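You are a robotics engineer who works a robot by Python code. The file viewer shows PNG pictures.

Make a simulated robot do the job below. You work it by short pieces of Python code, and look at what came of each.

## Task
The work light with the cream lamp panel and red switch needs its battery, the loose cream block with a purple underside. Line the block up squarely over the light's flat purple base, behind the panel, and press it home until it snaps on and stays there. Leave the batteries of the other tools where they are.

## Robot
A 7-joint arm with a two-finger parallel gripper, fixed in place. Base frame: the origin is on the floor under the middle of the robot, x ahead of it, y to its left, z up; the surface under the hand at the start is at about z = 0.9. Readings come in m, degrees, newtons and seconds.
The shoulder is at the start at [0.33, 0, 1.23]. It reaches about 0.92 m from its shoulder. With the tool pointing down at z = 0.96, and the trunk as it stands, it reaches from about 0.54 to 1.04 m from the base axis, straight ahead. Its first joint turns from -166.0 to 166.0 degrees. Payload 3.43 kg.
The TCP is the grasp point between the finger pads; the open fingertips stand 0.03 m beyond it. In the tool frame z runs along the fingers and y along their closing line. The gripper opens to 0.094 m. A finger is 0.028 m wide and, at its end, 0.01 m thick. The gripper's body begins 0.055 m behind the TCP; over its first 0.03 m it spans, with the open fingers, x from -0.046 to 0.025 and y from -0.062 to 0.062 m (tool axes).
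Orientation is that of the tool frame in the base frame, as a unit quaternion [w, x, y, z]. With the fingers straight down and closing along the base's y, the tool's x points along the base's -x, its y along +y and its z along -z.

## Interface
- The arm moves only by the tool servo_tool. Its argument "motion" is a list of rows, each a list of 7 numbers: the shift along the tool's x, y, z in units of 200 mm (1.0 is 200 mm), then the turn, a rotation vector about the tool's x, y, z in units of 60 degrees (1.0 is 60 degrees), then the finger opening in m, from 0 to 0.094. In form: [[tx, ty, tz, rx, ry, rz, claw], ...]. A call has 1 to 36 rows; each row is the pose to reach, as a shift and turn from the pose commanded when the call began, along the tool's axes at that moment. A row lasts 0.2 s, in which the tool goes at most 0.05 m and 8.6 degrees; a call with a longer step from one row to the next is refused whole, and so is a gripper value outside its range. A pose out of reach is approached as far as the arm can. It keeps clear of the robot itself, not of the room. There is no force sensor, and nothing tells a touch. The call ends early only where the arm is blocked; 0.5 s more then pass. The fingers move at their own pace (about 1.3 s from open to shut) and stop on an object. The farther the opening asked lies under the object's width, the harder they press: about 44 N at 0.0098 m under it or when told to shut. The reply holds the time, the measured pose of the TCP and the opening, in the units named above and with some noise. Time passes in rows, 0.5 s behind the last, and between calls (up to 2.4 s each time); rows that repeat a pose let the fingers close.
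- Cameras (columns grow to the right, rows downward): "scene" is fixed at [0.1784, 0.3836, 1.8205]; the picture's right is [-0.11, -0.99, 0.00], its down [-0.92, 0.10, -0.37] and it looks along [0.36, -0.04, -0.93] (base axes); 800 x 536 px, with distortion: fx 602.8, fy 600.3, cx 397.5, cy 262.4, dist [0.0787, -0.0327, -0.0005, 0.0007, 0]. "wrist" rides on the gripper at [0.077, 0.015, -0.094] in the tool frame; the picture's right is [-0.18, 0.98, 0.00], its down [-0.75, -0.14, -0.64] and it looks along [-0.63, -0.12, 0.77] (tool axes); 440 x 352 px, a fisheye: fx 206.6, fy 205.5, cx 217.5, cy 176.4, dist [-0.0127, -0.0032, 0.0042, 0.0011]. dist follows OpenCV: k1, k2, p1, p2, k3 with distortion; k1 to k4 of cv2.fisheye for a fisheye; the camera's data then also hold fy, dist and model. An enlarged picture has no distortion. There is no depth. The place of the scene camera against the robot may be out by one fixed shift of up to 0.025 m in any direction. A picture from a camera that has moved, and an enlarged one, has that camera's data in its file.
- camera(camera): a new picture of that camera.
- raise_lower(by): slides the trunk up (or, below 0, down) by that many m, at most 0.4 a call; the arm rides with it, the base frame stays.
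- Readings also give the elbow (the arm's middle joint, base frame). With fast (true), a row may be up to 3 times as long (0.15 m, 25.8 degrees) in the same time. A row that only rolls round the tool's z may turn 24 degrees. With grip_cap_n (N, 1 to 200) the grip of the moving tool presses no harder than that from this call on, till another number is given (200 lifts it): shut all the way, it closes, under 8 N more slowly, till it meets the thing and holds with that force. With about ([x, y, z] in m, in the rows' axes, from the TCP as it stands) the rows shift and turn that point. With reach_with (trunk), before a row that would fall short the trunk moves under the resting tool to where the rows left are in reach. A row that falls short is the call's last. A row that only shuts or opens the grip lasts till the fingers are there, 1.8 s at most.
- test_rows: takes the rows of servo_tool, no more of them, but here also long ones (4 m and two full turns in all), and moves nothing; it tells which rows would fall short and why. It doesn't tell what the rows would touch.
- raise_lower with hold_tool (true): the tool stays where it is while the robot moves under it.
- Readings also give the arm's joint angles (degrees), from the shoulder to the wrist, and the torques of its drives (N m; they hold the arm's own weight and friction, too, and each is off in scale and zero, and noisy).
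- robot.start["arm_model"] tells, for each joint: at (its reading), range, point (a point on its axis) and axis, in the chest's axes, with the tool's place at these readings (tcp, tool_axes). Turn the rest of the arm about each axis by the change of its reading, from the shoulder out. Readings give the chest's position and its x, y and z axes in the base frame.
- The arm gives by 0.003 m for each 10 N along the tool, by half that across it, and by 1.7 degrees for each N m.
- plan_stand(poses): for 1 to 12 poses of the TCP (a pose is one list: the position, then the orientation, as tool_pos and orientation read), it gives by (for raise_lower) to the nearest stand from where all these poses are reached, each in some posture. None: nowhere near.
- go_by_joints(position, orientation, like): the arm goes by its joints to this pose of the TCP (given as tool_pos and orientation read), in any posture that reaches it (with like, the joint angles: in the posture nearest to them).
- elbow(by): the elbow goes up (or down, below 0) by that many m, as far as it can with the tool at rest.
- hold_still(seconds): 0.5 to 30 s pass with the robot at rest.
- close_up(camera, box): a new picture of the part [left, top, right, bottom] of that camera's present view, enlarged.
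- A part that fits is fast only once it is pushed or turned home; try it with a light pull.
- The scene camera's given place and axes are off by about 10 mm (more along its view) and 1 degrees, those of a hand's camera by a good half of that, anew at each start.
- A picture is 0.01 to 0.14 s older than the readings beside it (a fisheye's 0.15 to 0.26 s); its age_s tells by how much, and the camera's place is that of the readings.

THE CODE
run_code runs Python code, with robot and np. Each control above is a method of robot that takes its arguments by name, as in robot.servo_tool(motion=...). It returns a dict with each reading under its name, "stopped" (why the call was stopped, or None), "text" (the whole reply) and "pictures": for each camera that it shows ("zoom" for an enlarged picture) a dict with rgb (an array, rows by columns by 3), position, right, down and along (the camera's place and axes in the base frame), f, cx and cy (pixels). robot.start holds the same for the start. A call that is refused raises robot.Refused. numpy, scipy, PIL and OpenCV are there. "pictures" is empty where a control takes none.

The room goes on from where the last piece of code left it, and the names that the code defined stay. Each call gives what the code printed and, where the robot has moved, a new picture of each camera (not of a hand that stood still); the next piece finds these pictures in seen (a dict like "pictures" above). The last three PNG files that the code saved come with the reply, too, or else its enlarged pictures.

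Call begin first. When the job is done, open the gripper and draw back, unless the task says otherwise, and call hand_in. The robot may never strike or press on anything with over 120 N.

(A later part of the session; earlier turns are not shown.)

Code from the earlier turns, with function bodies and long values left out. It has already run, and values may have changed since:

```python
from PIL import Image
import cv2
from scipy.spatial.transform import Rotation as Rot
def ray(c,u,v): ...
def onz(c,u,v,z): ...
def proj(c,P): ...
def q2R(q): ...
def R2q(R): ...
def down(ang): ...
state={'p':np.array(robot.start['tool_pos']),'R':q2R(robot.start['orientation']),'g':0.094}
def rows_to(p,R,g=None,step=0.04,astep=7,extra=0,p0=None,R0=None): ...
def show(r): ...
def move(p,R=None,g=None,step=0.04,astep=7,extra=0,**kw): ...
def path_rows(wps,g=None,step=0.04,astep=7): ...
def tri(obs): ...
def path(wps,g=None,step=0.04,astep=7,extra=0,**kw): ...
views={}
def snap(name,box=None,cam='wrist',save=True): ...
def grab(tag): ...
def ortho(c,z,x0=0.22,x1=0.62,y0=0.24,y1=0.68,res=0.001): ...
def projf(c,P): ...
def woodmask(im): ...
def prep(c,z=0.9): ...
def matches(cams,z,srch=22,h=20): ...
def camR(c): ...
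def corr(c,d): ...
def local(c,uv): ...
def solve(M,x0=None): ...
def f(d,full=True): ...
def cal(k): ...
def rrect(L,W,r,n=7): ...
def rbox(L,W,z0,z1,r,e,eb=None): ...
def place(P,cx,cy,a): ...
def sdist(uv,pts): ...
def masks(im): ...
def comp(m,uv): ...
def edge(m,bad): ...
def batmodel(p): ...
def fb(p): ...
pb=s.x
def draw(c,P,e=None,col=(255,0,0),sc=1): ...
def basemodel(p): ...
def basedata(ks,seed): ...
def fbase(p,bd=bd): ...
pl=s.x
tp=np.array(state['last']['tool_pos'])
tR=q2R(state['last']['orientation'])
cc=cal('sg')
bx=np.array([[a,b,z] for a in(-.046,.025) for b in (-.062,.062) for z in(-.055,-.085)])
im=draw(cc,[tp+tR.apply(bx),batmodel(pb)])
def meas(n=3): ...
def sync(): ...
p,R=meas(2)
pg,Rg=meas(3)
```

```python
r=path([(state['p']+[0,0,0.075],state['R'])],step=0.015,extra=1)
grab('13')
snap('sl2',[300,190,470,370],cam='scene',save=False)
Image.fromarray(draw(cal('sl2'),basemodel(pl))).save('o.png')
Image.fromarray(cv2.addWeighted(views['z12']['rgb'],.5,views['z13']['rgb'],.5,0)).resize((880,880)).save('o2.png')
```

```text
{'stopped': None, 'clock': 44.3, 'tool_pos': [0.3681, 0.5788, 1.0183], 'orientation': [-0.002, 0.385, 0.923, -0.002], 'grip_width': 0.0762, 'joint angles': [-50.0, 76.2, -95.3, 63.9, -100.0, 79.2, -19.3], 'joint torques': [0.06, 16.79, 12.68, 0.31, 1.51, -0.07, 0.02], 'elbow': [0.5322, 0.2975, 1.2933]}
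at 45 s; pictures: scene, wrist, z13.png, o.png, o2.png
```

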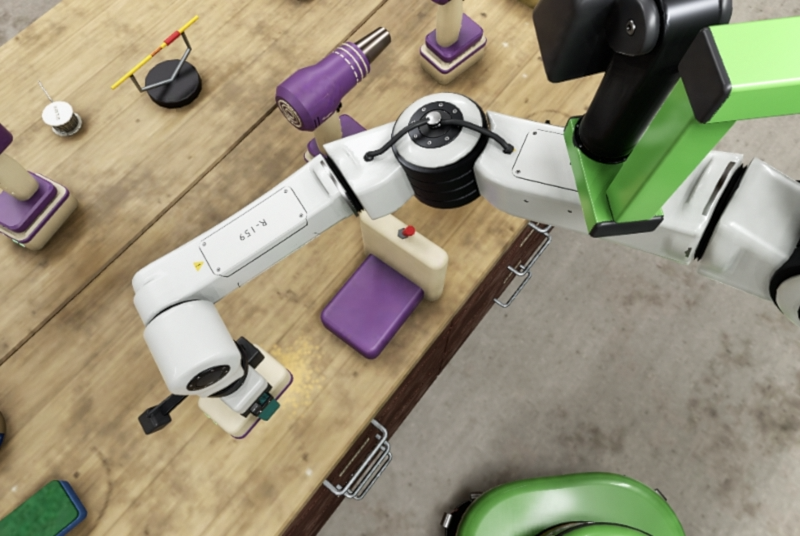

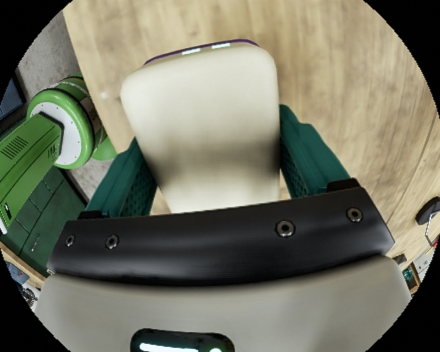

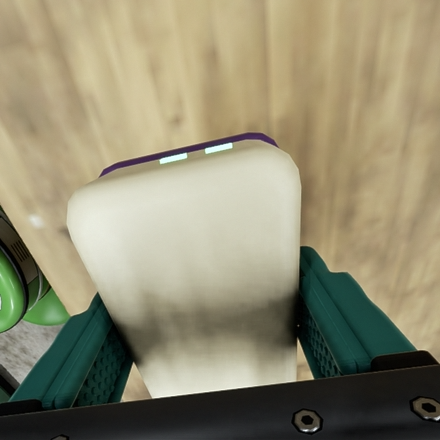

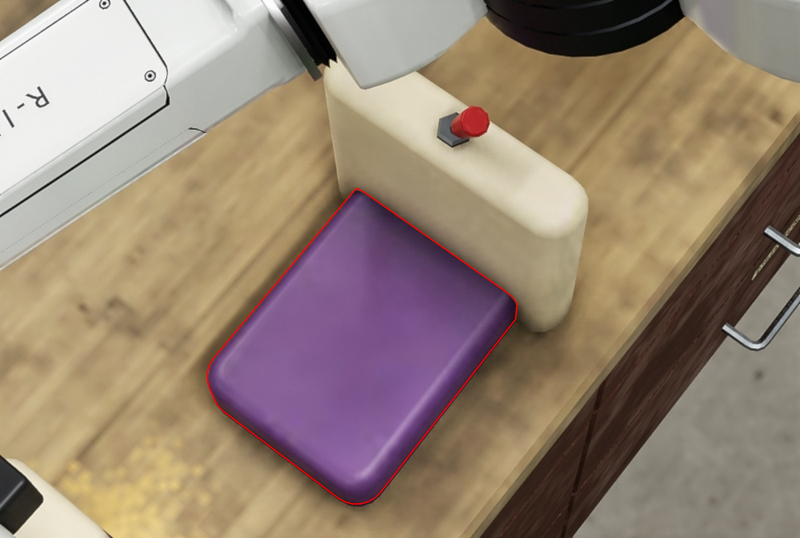

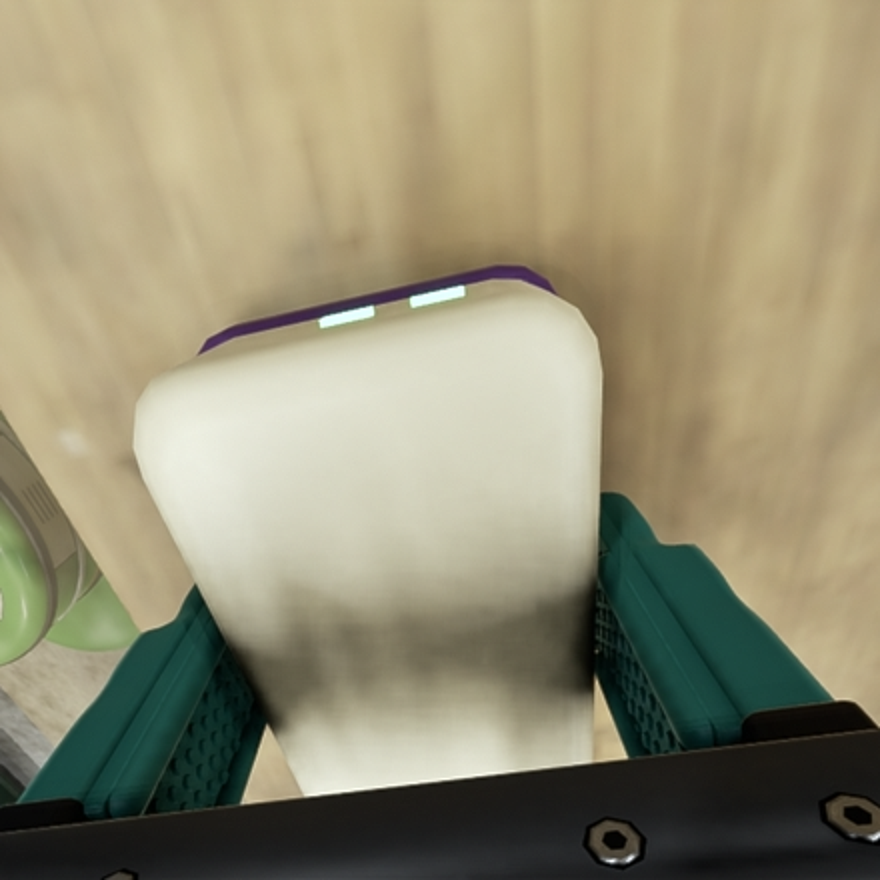

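```python
ax=np.array([np.cos(np.radians(pl[2])),np.sin(np.radians(pl[2])),0]);ay=np.array([-ax[1],ax[0],0])
T=np.array([pl[0],pl[1],0])
off=state['p']-np.array(state['last']['tool_pos']);print(off)
r=path([(T+0.03*ax+[0,0,1.015],down(pl[2]))],step=0.025,extra=2)
grab('14')
snap('sl3',[270,190,470,390],cam='scene',save=False)
def heldmodel():
    tp=np.array(state['last']['tool_pos']);tR=q2R(state['last']['orientation'])
    P=batmodel(np.r_[0,0,0,pb[3:]]);P[:,2]=0.944-P[:,2]
    return tp+tR.apply(P)
Image.fromarray(draw(cal('sl3'),[basemodel(pl),heldmodel()])).save('o.png')
Image.fromarray(draw(cal('z14'),[basemodel(pl),heldmodel()],sc=2)).save('o2.png')
```

```text
[-0.002  -0.0005  0.003 ]
{'stopped': None, 'clock': 46.9, 'tool_pos': [0.472, 0.4211, 1.0145], 'orientation': [-0.001, 0.372, 0.928, 0.0], 'grip_width': 0.0762, 'joint angles': [-19.6, 76.5, -103.0, 97.0, -105.1, 79.0, -16.8], 'joint torques': [-0.4, 13.25, 13.67, 1.06, 1.58, -0.04, 0.09], 'elbow': [0.6566, 0.1519, 1.2917]}
at 47 s; pictures: scene, wrist, z14.png, o.png, o2.png
```

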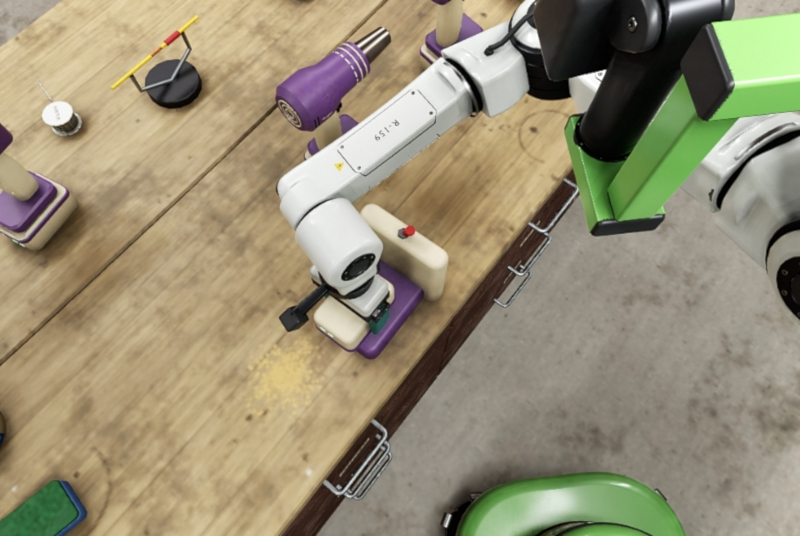

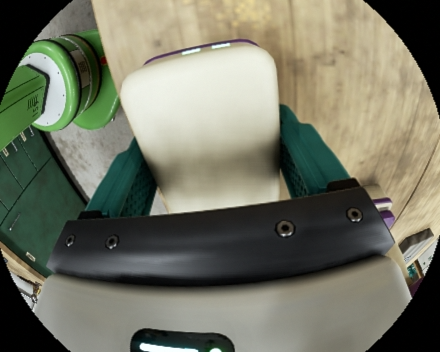

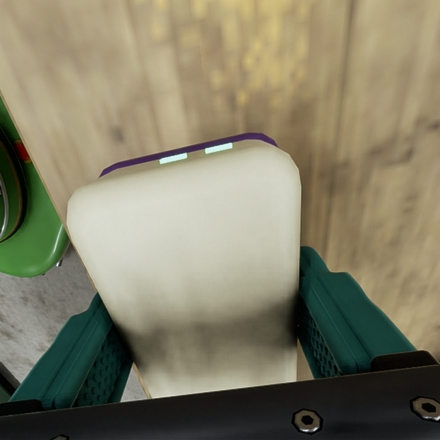

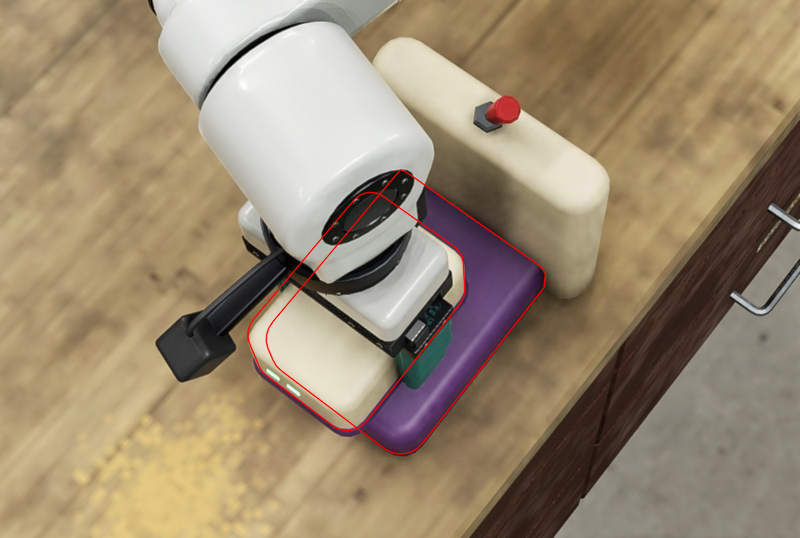

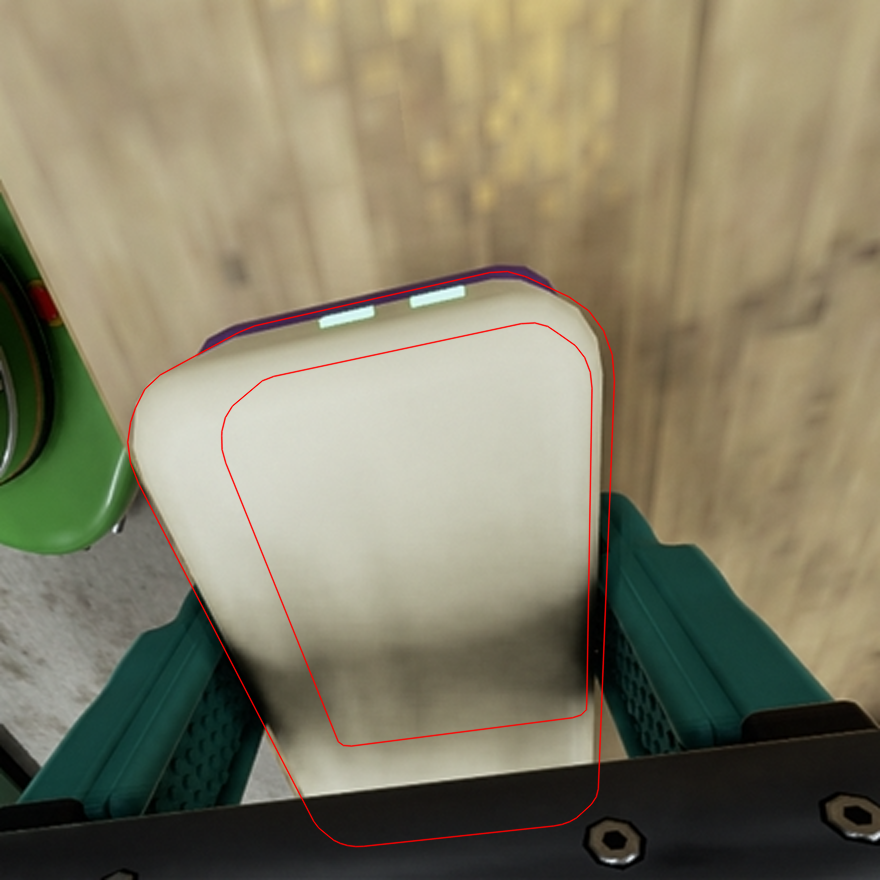

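```python
p,R=meas(2);off=state['p']-p;print(off)
r=path([(T+off+[0,0,1.012],down(pl[2])),(T+off+[0,0,0.989],down(pl[2]))],step=0.01,extra=2)
p,R=meas(3);print('err along/across',(p-T)@ax,(p-T)@ay,p[2],np.degrees((down(pl[2]).inv()*R).as_rotvec()))
grab('15')
snap('sl4',[290,190,470,370],cam='scene',save=False)
Image.fromarray(draw(cal('sl4'),[basemodel(pl),heldmodel()])).save('o.png')
Image.fromarray(draw(cal('z15'),[basemodel(pl),heldmodel()],sc=2)).save('o2.png')
```

```text
[-0.002  -0.0011  0.0001]
{'stopped': None, 'clock': 50.1, 'tool_pos': [0.491, 0.3988, 0.9872], 'orientation': [-0.001, 0.372, 0.928, 0.0], 'grip_width': 0.0762, 'joint angles': [-15.7, 74.9, -106.2, 97.3, -107.3, 76.4, -19.2], 'joint torques': [0.06, 13.02, 13.09, 0.88, 1.46, -0.12, 0.04], 'elbow': [0.6644, 0.1315, 1.2806]}
err along/across 0.00024395755270408817 0.0012385458579025153 0.9874666666666667 [ 0.0427  0.1064 -0.0712]
at 52 s; pictures: scene, wrist, z15.png, o.png, o2.png
```

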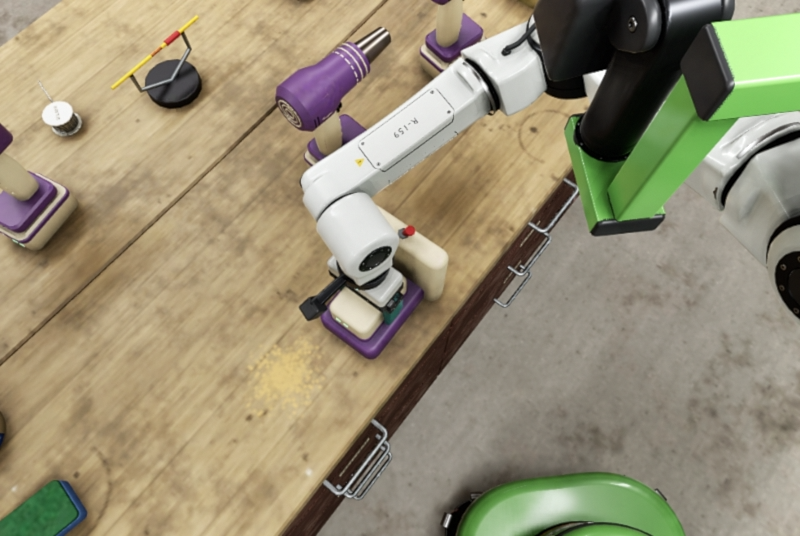

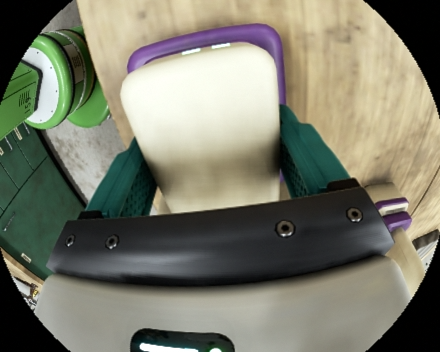

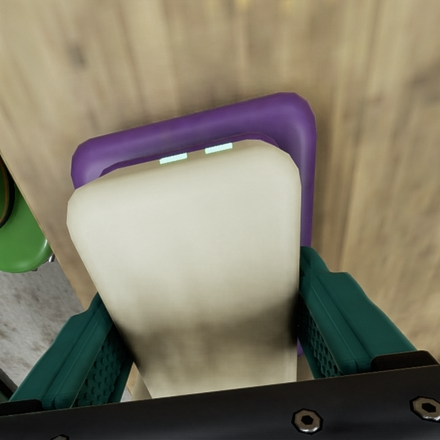

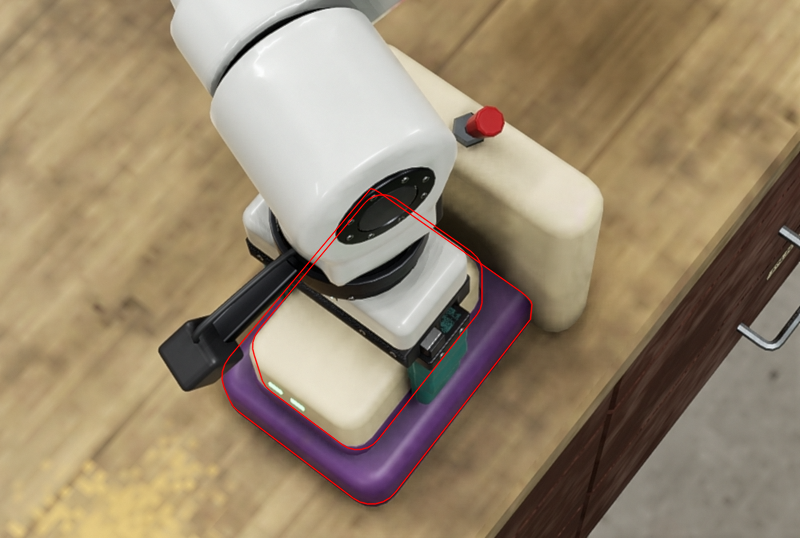

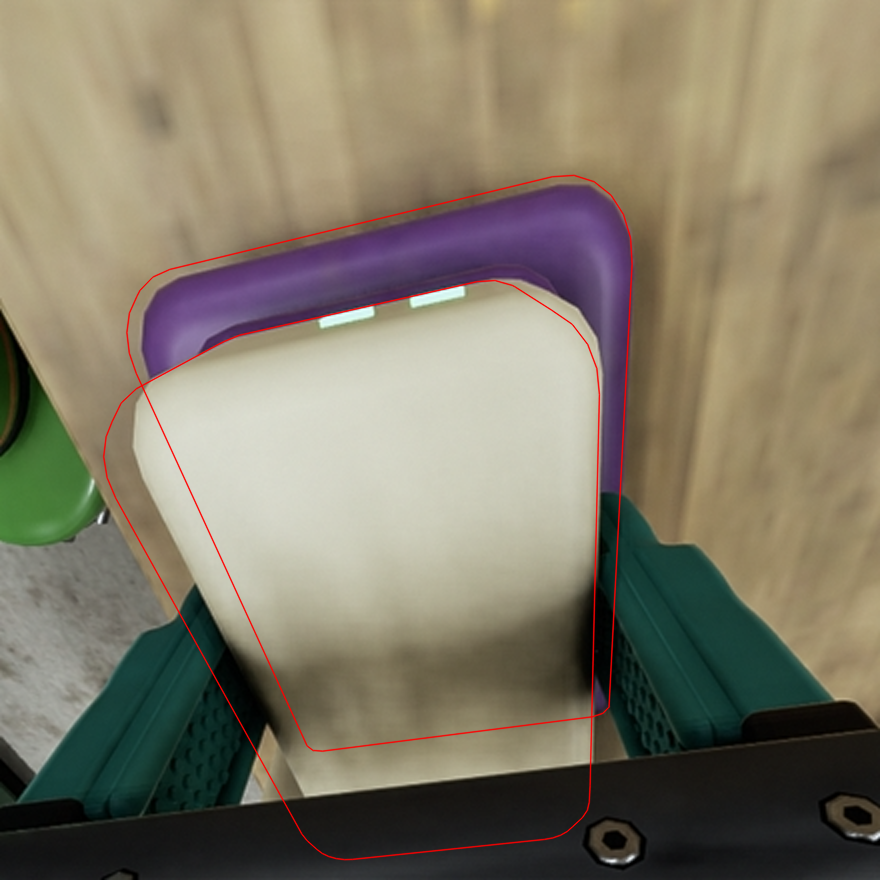

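```python
AM=robot.start['arm_model']
def jac(r):
    q=np.radians(np.array(r['joint angles'])-AM['at']);R=Rot.identity();t=np.zeros(3);pts=[];axs=[]
    for i in range(7):
        p=R.apply(AM['point'][i])+t;a=R.apply(AM['axis'][i]);pts.append(p);axs.append(a)
        Ri=Rot.from_rotvec(a/np.linalg.norm(a)*q[i]);R=Ri*R;t=Ri.apply(t-p)+p
    tcp=R.apply(AM['tcp'])+t
    return np.array([np.cross(a,tcp-p) for a,p in zip(axs,pts)])
tq0=np.mean([robot.hold_still(seconds=0.5)['joint torques'] for i in range(3)],0)
def force(r):  # force of the surroundings on the tool
    return -np.linalg.lstsq(jac(r),np.array(r['joint torques'])-tq0,rcond=None)[0]
def step(d,g=None,extra=1,st=0.002):
    p=state['p']+np.array(d)
    r=robot.servo_tool(motion=rows_to(p,state['R'],g,step=st,extra=extra));state['p']=p;state['last']=r
    if g is not None: state['g']=g
    m=np.array(r['tool_pos'])
    print('cmd z %.4f meas z %.4f along %.4f across %.4f'%(p[2],m[2],(m-T)@ax,(m-T)@ay),'F',force(r).round(1),'grip',r['grip_width'],'rot',np.degrees((down(pl[2]).inv()*q2R(r['orientation'])).as_rotvec()).round(2),r['stopped'])
    return r
step(-0.001*ay-0.001*ax)
for i in range(7):
    r=step([0,0,-0.002])
    if r['stopped'] or force(r)[2]>30: break
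snap('z16',[110,10,330,230])
```

```text
cmd z 0.9891 meas z 0.9872 along -0.0011 across 0.0001 F [0.3 0.7 0.1] grip 0.0762 rot [ 0.04  0.11 -0.07] None
cmd z 0.9871 meas z 0.9849 along -0.0002 across -0.0009 F [ 0.8 -1.1  1.6] grip 0.0762 rot [ 0.04  0.11 -0.07] None
cmd z 0.9851 meas z 0.9847 along -0.0002 across -0.0010 F [-0.9  3.4  7.5] grip 0.0762 rot [ 0.04  0.11 -0.07] None
cmd z 0.9831 meas z 0.9847 along -0.0002 across -0.0011 F [-0.7  0.3 13.7] grip 0.0762 rot [ 0.15  0.06 -0.07] None
cmd z 0.9811 meas z 0.9846 along -0.0002 across -0.0013 F [-0.7  4.4 16. ] grip 0.0762 rot [ 0.09  0.21 -0.07] None
cmd z 0.9791 meas z 0.9846 along -0.0002 across -0.0013 F [ 0.2  1.2 18.8] grip 0.0762 rot [ 0.09  0.21 -0.07] None
cmd z 0.9771 meas z 0.9846 along -0.0002 across -0.0013 F [ 1.2  2.1 26. ] grip 0.0762 rot [ 0.09  0.21 -0.07] None
cmd z 0.9751 meas z 0.9846 along -0.0002 across -0.0013 F [-0.2  1.2 30.3] grip 0.0762 rot [ 0.09  0.21 -0.07] None
at 59 s; pictures: scene, wrist, z16.png
```

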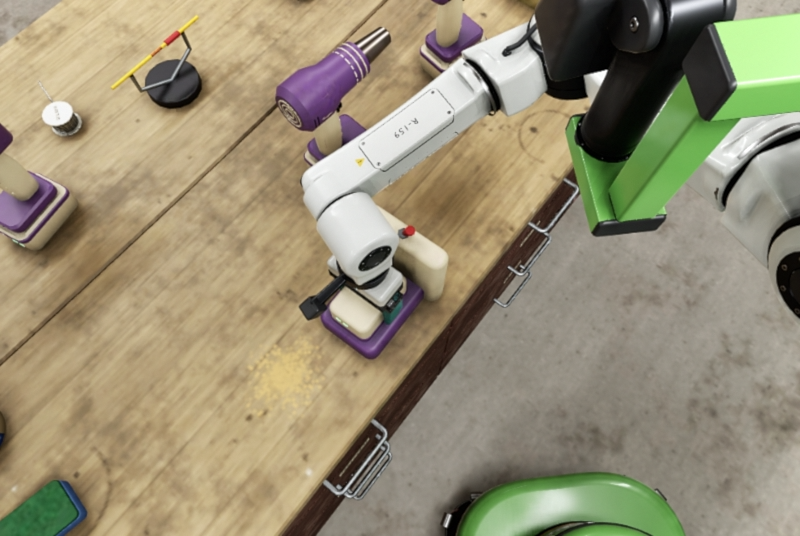

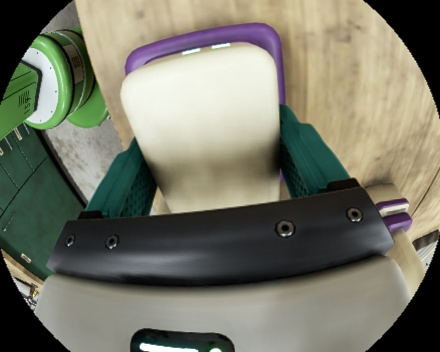

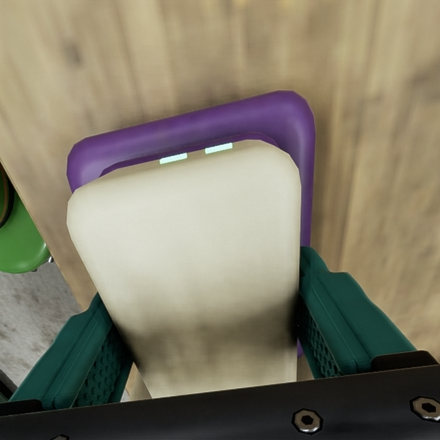

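```python
for i in range(5):
    r=step([0,0,-0.002])
    if r['stopped'] or force(r)[2]>52: break
snap('z17',[110,10,330,230])
```

```text
cmd z 0.9731 meas z 0.9846 along -0.0001 across -0.0012 F [ 0.1  1.5 31.9] grip 0.0762 rot [ 0.09  0.21 -0.07] None
cmd z 0.9711 meas z 0.9846 along -0.0001 across -0.0013 F [-1.8  2.  36.3] grip 0.0762 rot [ 0.09  0.21 -0.07] None
cmd z 0.9691 meas z 0.9846 along -0.0001 across -0.0013 F [-0.2  0.8 42. ] grip 0.0762 rot [ 0.09  0.21 -0.07] None
cmd z 0.9671 meas z 0.9846 along -0.0000 across -0.0013 F [ 0.1  1.2 45.3] grip 0.0762 rot [ 0.09  0.21 -0.07] None
cmd z 0.9651 meas z 0.9846 along -0.0000 across -0.0013 F [-0.3  1.3 49.7] grip 0.0762 rot [ 0.09  0.21 -0.07] None
at 63 s; pictures: scene, wrist, z17.png
```

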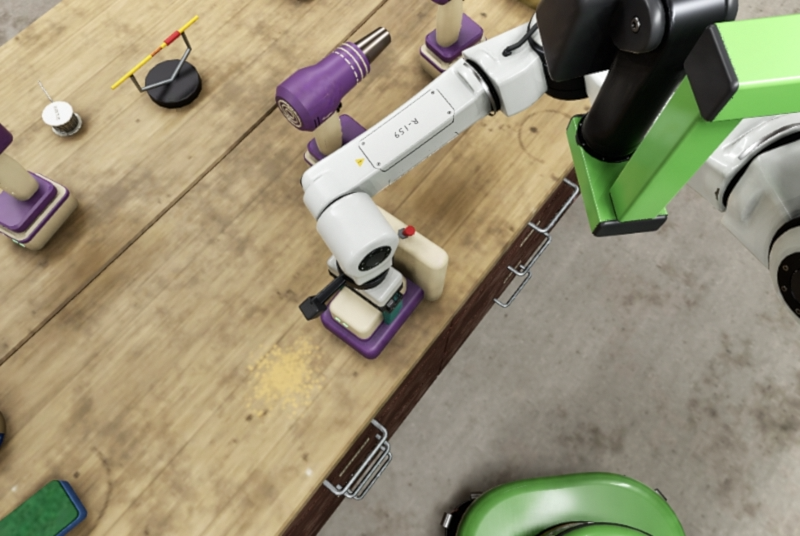

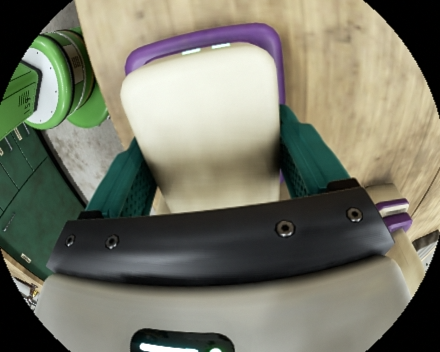

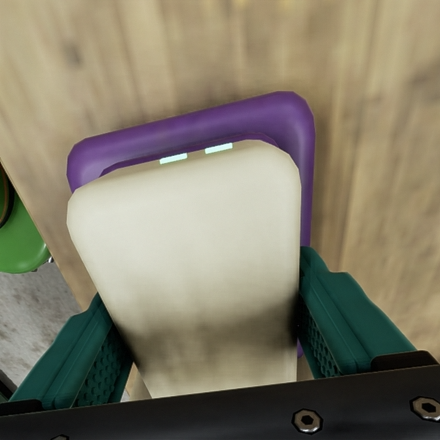

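```python
step([0,0,0.9865-state['p'][2]],st=0.005)
snap('z18',[110,10,330,230],save=False);snap('sp0',[290,190,470,370],cam='scene',save=False)
for i in range(4):
    r=step([0,0,0.002],extra=2)
    if force(r)[2]<-14: break
snap('z19',[110,10,330,230],save=False);snap('sp1',[290,190,470,370],cam='scene',save=False)
Image.fromarray(np.concatenate([views['z18']['rgb'],views['z19']['rgb']],1)).resize((1760,880)).save('o.png')
a=cv2.cvtColor(views['sp0']['rgb'],cv2.COLOR_RGB2GRAY);b=cv2.cvtColor(views['sp1']['rgb'],cv2.COLOR_RGB2GRAY)
Image.fromarray(np.clip(128+3*(a.astype(int)-b),0,255).astype(np.uint8)).save('o2.png')
```

```text
cmd z 0.9865 meas z 0.9847 along -0.0008 across -0.0007 F [-0.2  1.4  3.9] grip 0.0762 rot [ 0.09  0.21 -0.07] None
cmd z 0.9885 meas z 0.9868 along -0.0003 across -0.0008 F [0.4 0.1 0.2] grip 0.0762 rot [ 0.15  0.06 -0.22] None
cmd z 0.9905 meas z 0.9889 along -0.0011 across -0.0009 F [ 0.2 -0.7  1.4] grip 0.0762 rot [ 0.15  0.06 -0.22] None
cmd z 0.9925 meas z 0.9902 along -0.0009 across -0.0004 F [-0.1 -0.7  1.5] grip 0.0762 rot [ 0.15  0.06 -0.22] None
cmd z 0.9945 meas z 0.9920 along -0.0013 across 0.0002 F [ 0.8 -1.   0.6] grip 0.0762 rot [ 0.15  0.06 -0.22] None
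at 68 s; pictures: scene, wrist, o.png, o2.png
```

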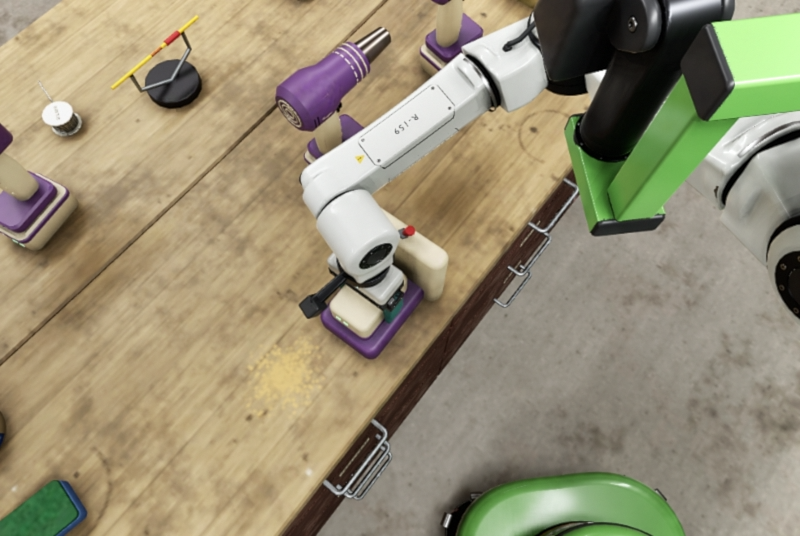

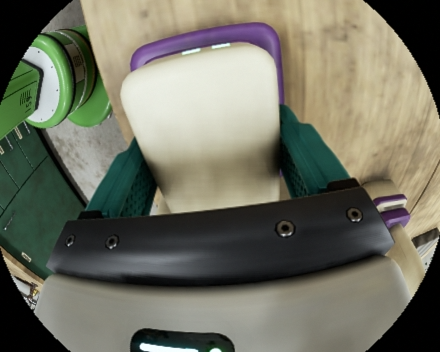

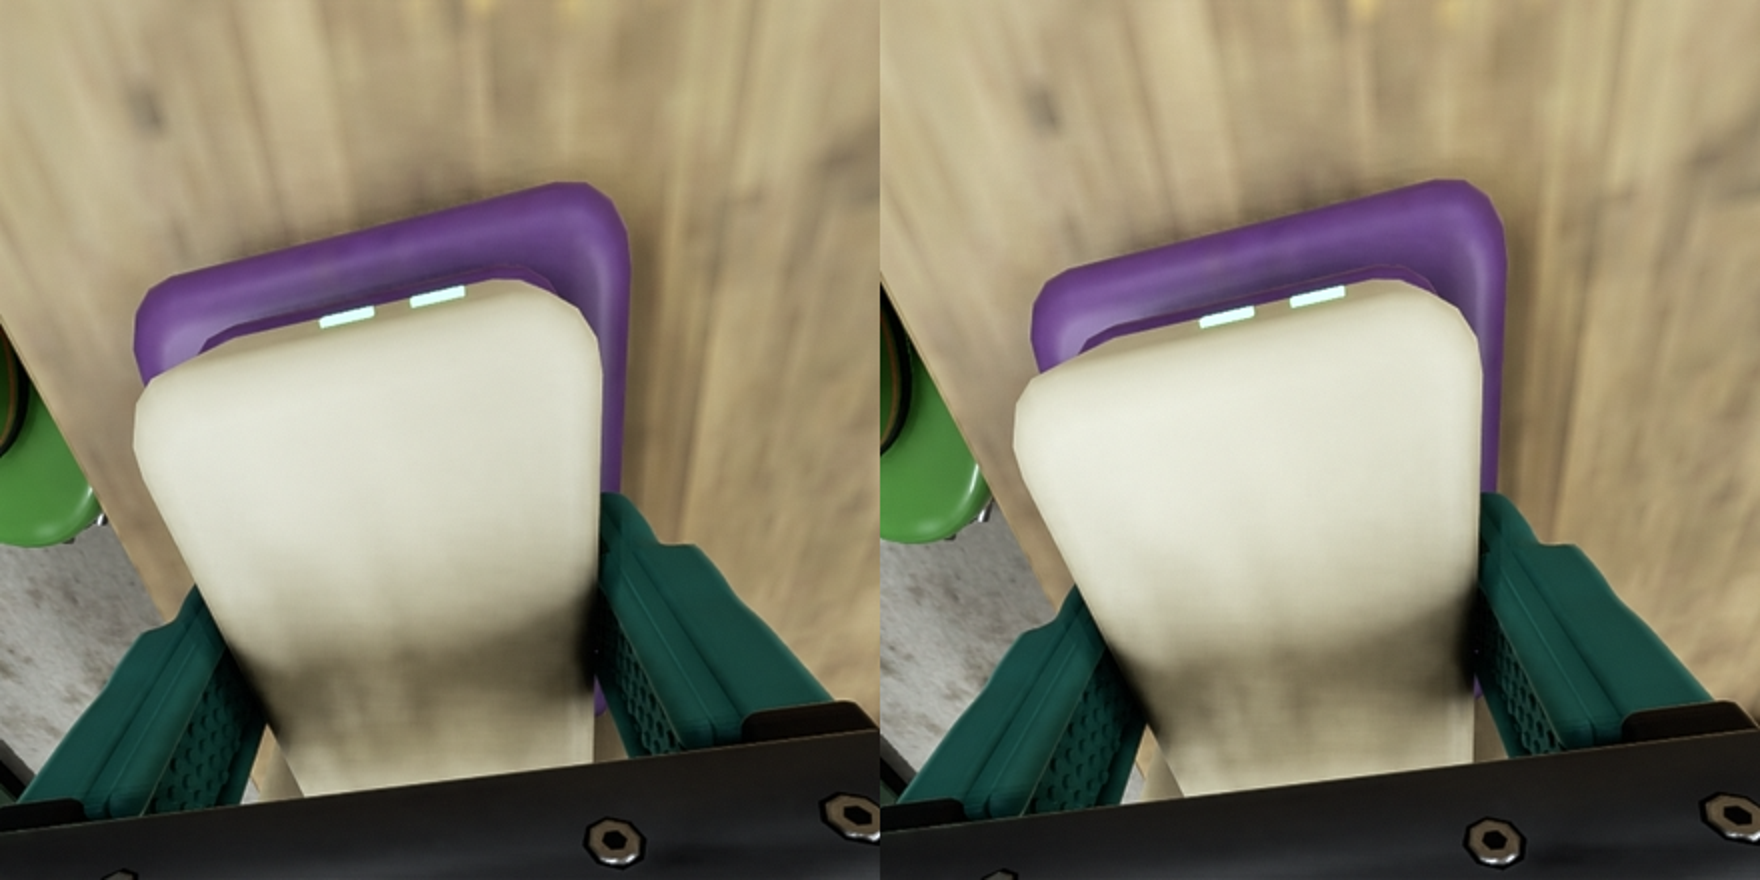

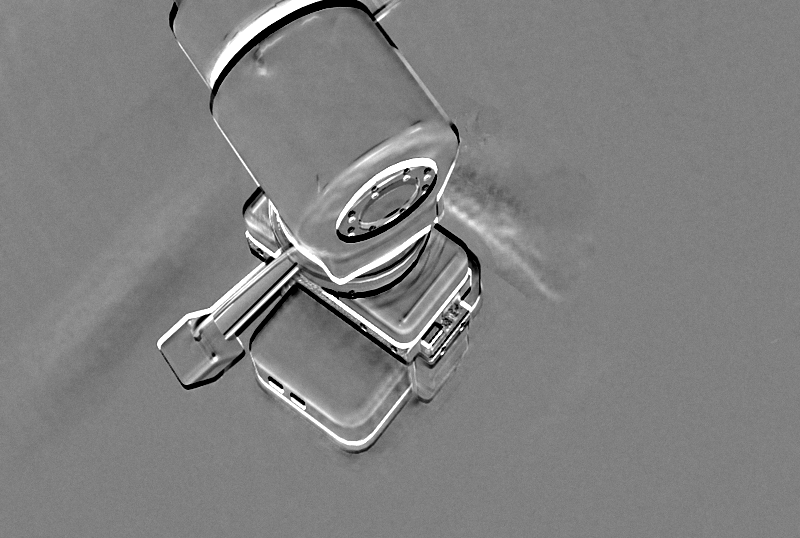

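```python
def orthoL(c,z,a0=-0.11,a1=0.09,b0=-0.08,b1=0.08,res=0.0002):
    A,B=np.meshgrid(np.arange(a1,a0,-res),np.arange(b1,b0,-res),indexing='ij')
    P=T+A.reshape(-1,1)*ax+B.reshape(-1,1)*ay+[0,0,z]
    uv=projf(c,P).astype(np.float32).reshape(*A.shape,2)
    im=np.ascontiguousarray(cv2.remap(c['rgb'],uv[...,0],uv[...,1],cv2.INTER_CUBIC))
    for a in np.arange(-0.1,0.09,0.01):
        i=int(round((a1-a)/res));cv2.line(im,(0,i),(25,i),(255,0,0),1);cv2.putText(im,'%d'%round(a*1000),(28,i+4),0,0.4,(255,0,0));cv2.line(im,(395,i),(405,i),(255,0,0),1)
    for b in np.arange(-0.07,0.08,0.01):
        j=int(round((b1-b)/res));cv2.line(im,(j,0),(j,15),(255,0,0),1);cv2.putText(im,'%d'%round(b*1000),(j-10,28),0,0.4,(255,0,0));cv2.line(im,(j,245),(j,255),(255,0,0),1)
    return im
Image.fromarray(np.concatenate([orthoL(cal('z16'),0.938),orthoL(cal('z18'),0.938)],1)).save('o.png')
Image.fromarray(np.concatenate([orthoL(cal('zd6'),0.938),orthoL(cal('sl'),0.938)],1)).save('o2.png')
Image.fromarray(np.concatenate([orthoL(cal('sp0'),0.943),orthoL(cal('z4'),0.938)],1)).save('o3.png')
```

```text
at 68 s; pictures: o.png, o2.png, o3.png
```

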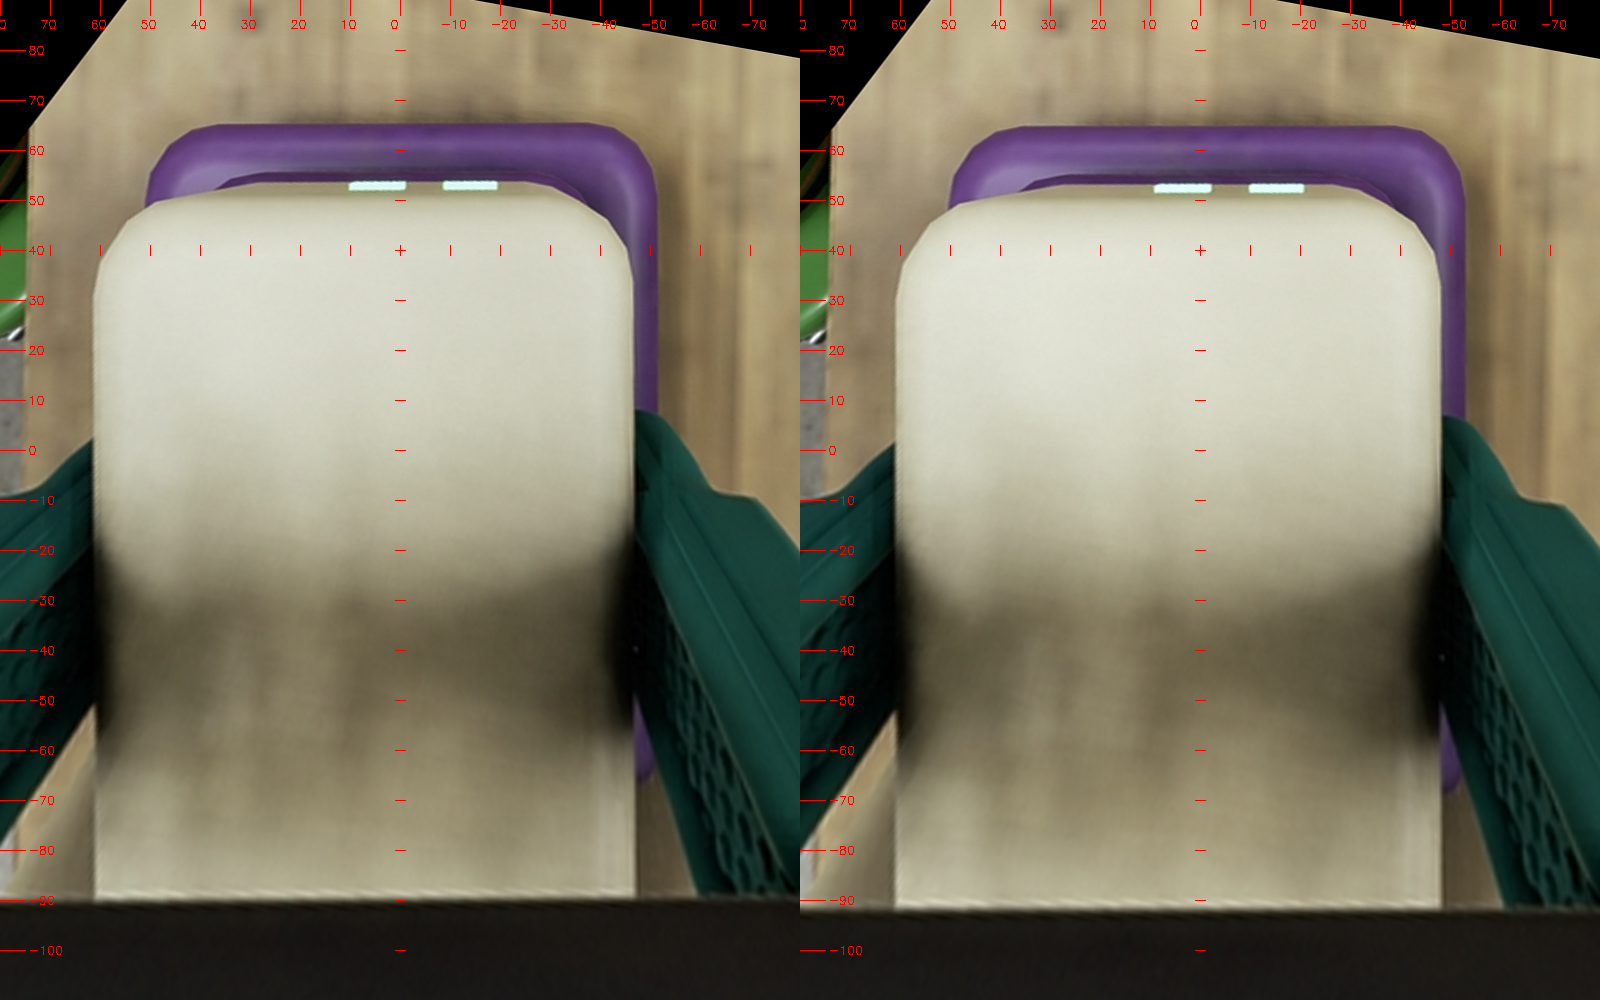

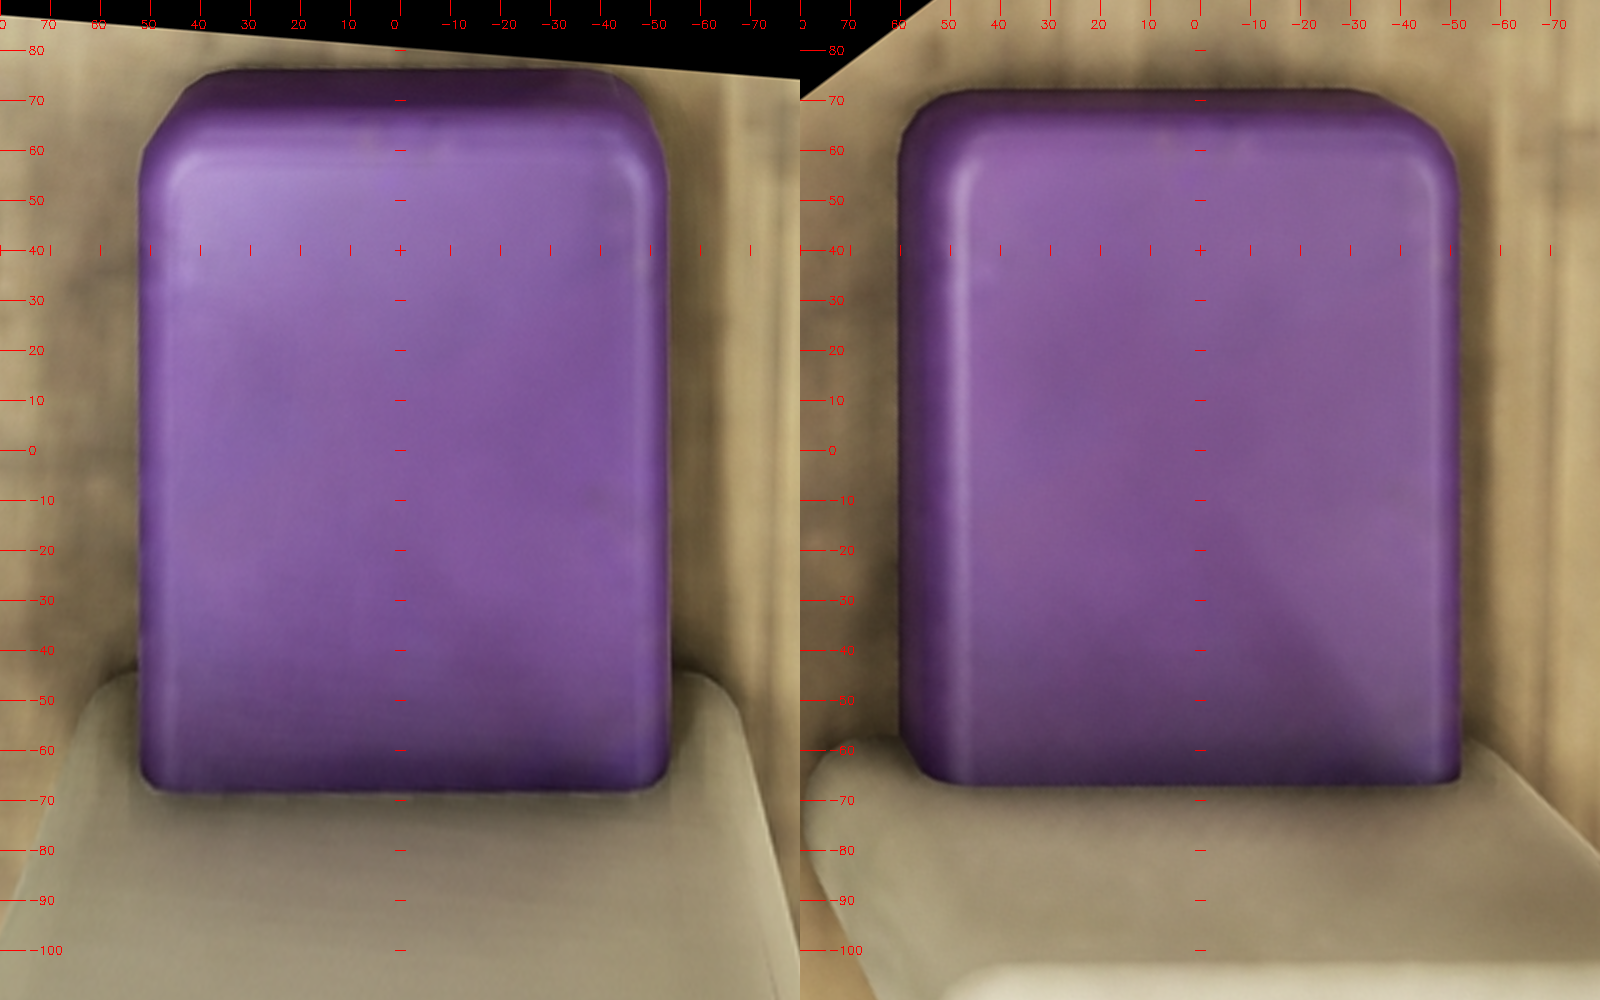

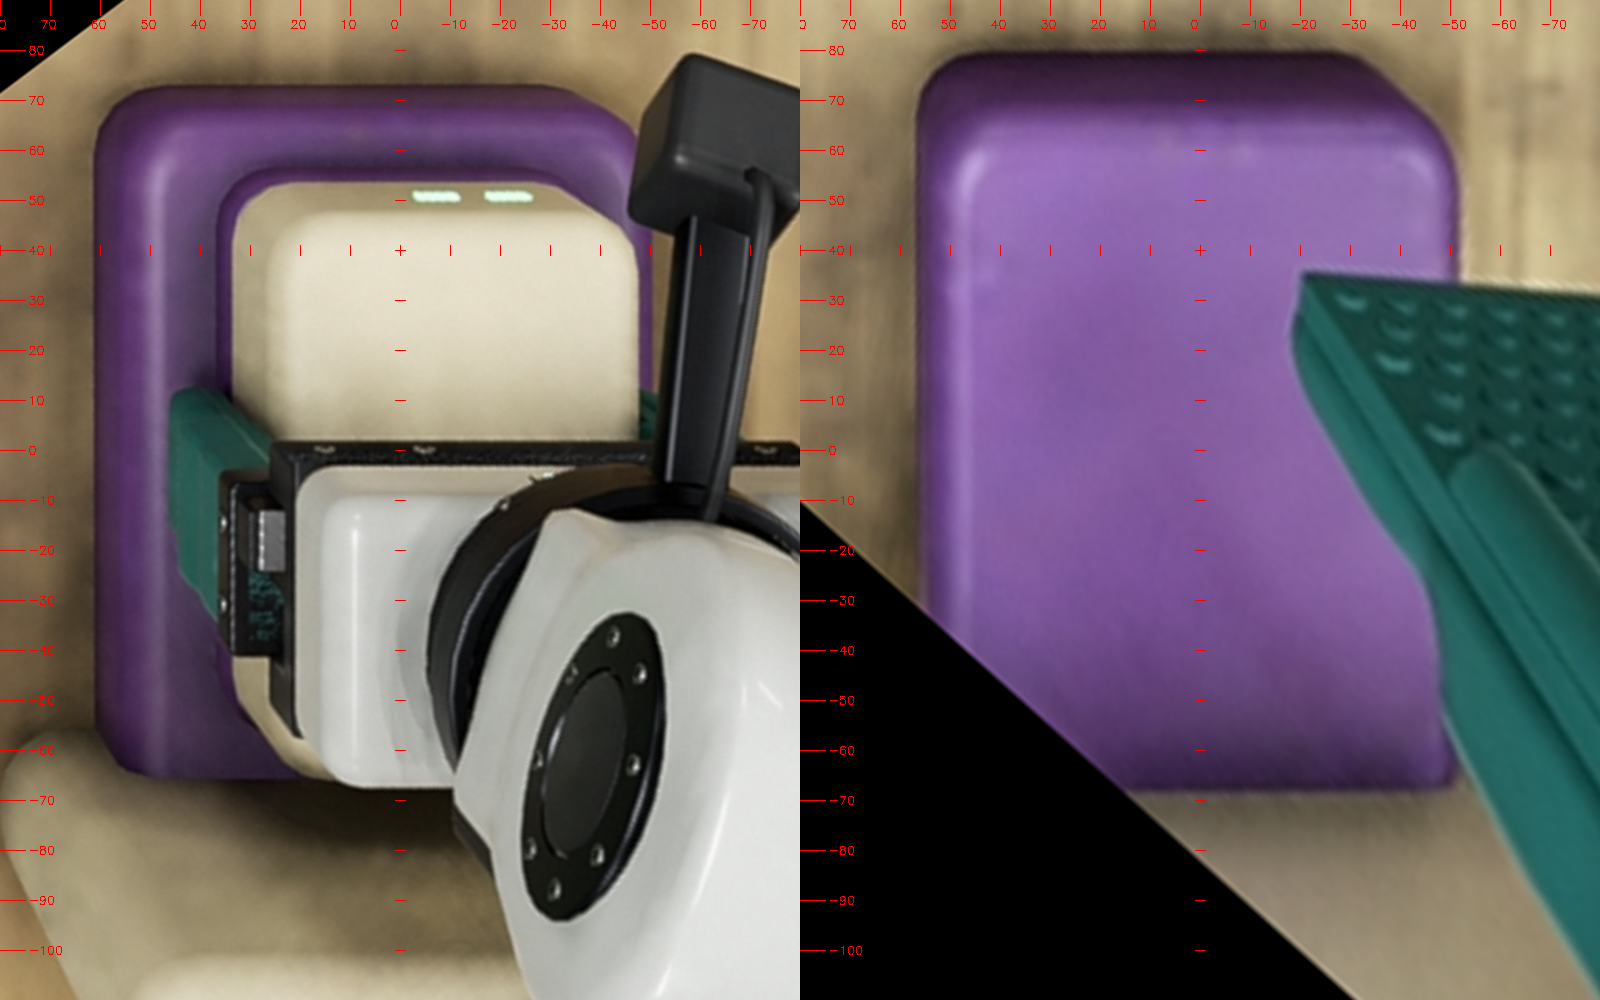

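```python
def trial(a,b,over=0.02,tag='t',ang=None):
    step([0,0,0.992-state['p'][2]+0.002],st=0.003)
    for i in range(2):
        m=np.array(state['last']['tool_pos']);d=(T+a*ax+b*ay-m)*[1,1,0]
        if np.linalg.norm(d)>0.0008: step(d,extra=2,st=0.003)
    step([0,0,0.9865-state['p'][2]],st=0.003)
    n=int(round(over/0.004))
    for i in range(n):
        r=step([0,0,-over/n])
        if r['stopped'] or force(r)[2]>80: print('stop');return
    snap(tag+'p',[110,10,330,230],save=False)
    step([0,0,0.9865-state['p'][2]],st=0.005)
    snap(tag+'0',[110,10,330,230],save=False);snap('s'+tag+'0',[290,190,470,370],cam='scene',save=False)
    for i in range(3):
        r=step([0,0,0.002],extra=2)
        if force(r)[2]<-14: break
    snap(tag+'1',[110,10,330,230],save=False);snap('s'+tag+'1',[290,190,470,370],cam='scene',save=False)
    Image.fromarray(np.concatenate([views[tag+k]['rgb'] for k in 'p01'],1)).save('o.png')
    A=cv2.cvtColor(views['s'+tag+'0']['rgb'],cv2.COLOR_RGB2GRAY);B=cv2.cvtColor(views['s'+tag+'1']['rgb'],cv2.COLOR_RGB2GRAY)
    Image.fromarray(np.clip(128+3*(A.astype(int)-B),0,255).astype(np.uint8)).save('o2.png')
trial(-0.0055,0.0,0.02,'ta')
```

```text
cmd z 0.9940 meas z 0.9924 along -0.0005 across -0.0003 F [ 0.3 -0.3  0.5] grip 0.0762 rot [ 0.15  0.06 -0.22] None
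cmd z 0.9940 meas z 0.9918 along -0.0061 across -0.0000 F [ 0.6 -0.4  1.2] grip 0.0762 rot [ 0.15  0.06 -0.22] None
cmd z 0.9865 meas z 0.9840 along -0.0052 across -0.0012 F [-1.7  2.9  3.6] grip 0.0762 rot [ 0.09  0.21 -0.22] None
cmd z 0.9825 meas z 0.9840 along -0.0055 across -0.0009 F [-0.8  1.7 11.1] grip 0.0762 rot [ 0.09  0.21 -0.22] None
cmd z 0.9785 meas z 0.9840 along -0.0056 across -0.0010 F [-2.3 -1.1 23.4] grip 0.0762 rot [ 0.09  0.21 -0.22] None
cmd z 0.9745 meas z 0.9840 along -0.0056 across -0.0010 F [-2.3 -0.  30.6] grip 0.0762 rot [ 0.09  0.21 -0.07] None
cmd z 0.9705 meas z 0.9840 along -0.0056 across -0.0010 F [-2.9  2.9 38.1] grip 0.0762 rot [ 0.09  0.21 -0.07] None
cmd z 0.9665 meas z 0.9840 along -0.0056 across -0.0010 F [-1.8  1.3 48.5] grip 0.0762 rot [ 0.09  0.21 -0.07] None
cmd z 0.9865 meas z 0.9840 along -0.0056 across -0.0010 F [-0.1  0.5  3.3] grip 0.0762 rot [ 0.09  0.21 -0.07] None
cmd z 0.9885 meas z 0.9857 along -0.0071 across -0.0003 F [ 0.8 -0.9 -4.9] grip 0.0762 rot [ 0.09  0.21 -0.07] None
cmd z 0.9905 meas z 0.9862 along -0.0054 across 0.0012 F [-0.3 -0.8 -5.2] grip 0.0762 rot [ 0.15  0.68 -0.22] None
cmd z 0.9925 meas z 0.9878 along -0.0061 across -0.0000 F [ 0.3 -0.7 -6.6] grip 0.0762 rot [ 0.15  0.68 -0.22] None
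at 79 s; pictures: scene, wrist, o.png, o2.png
```

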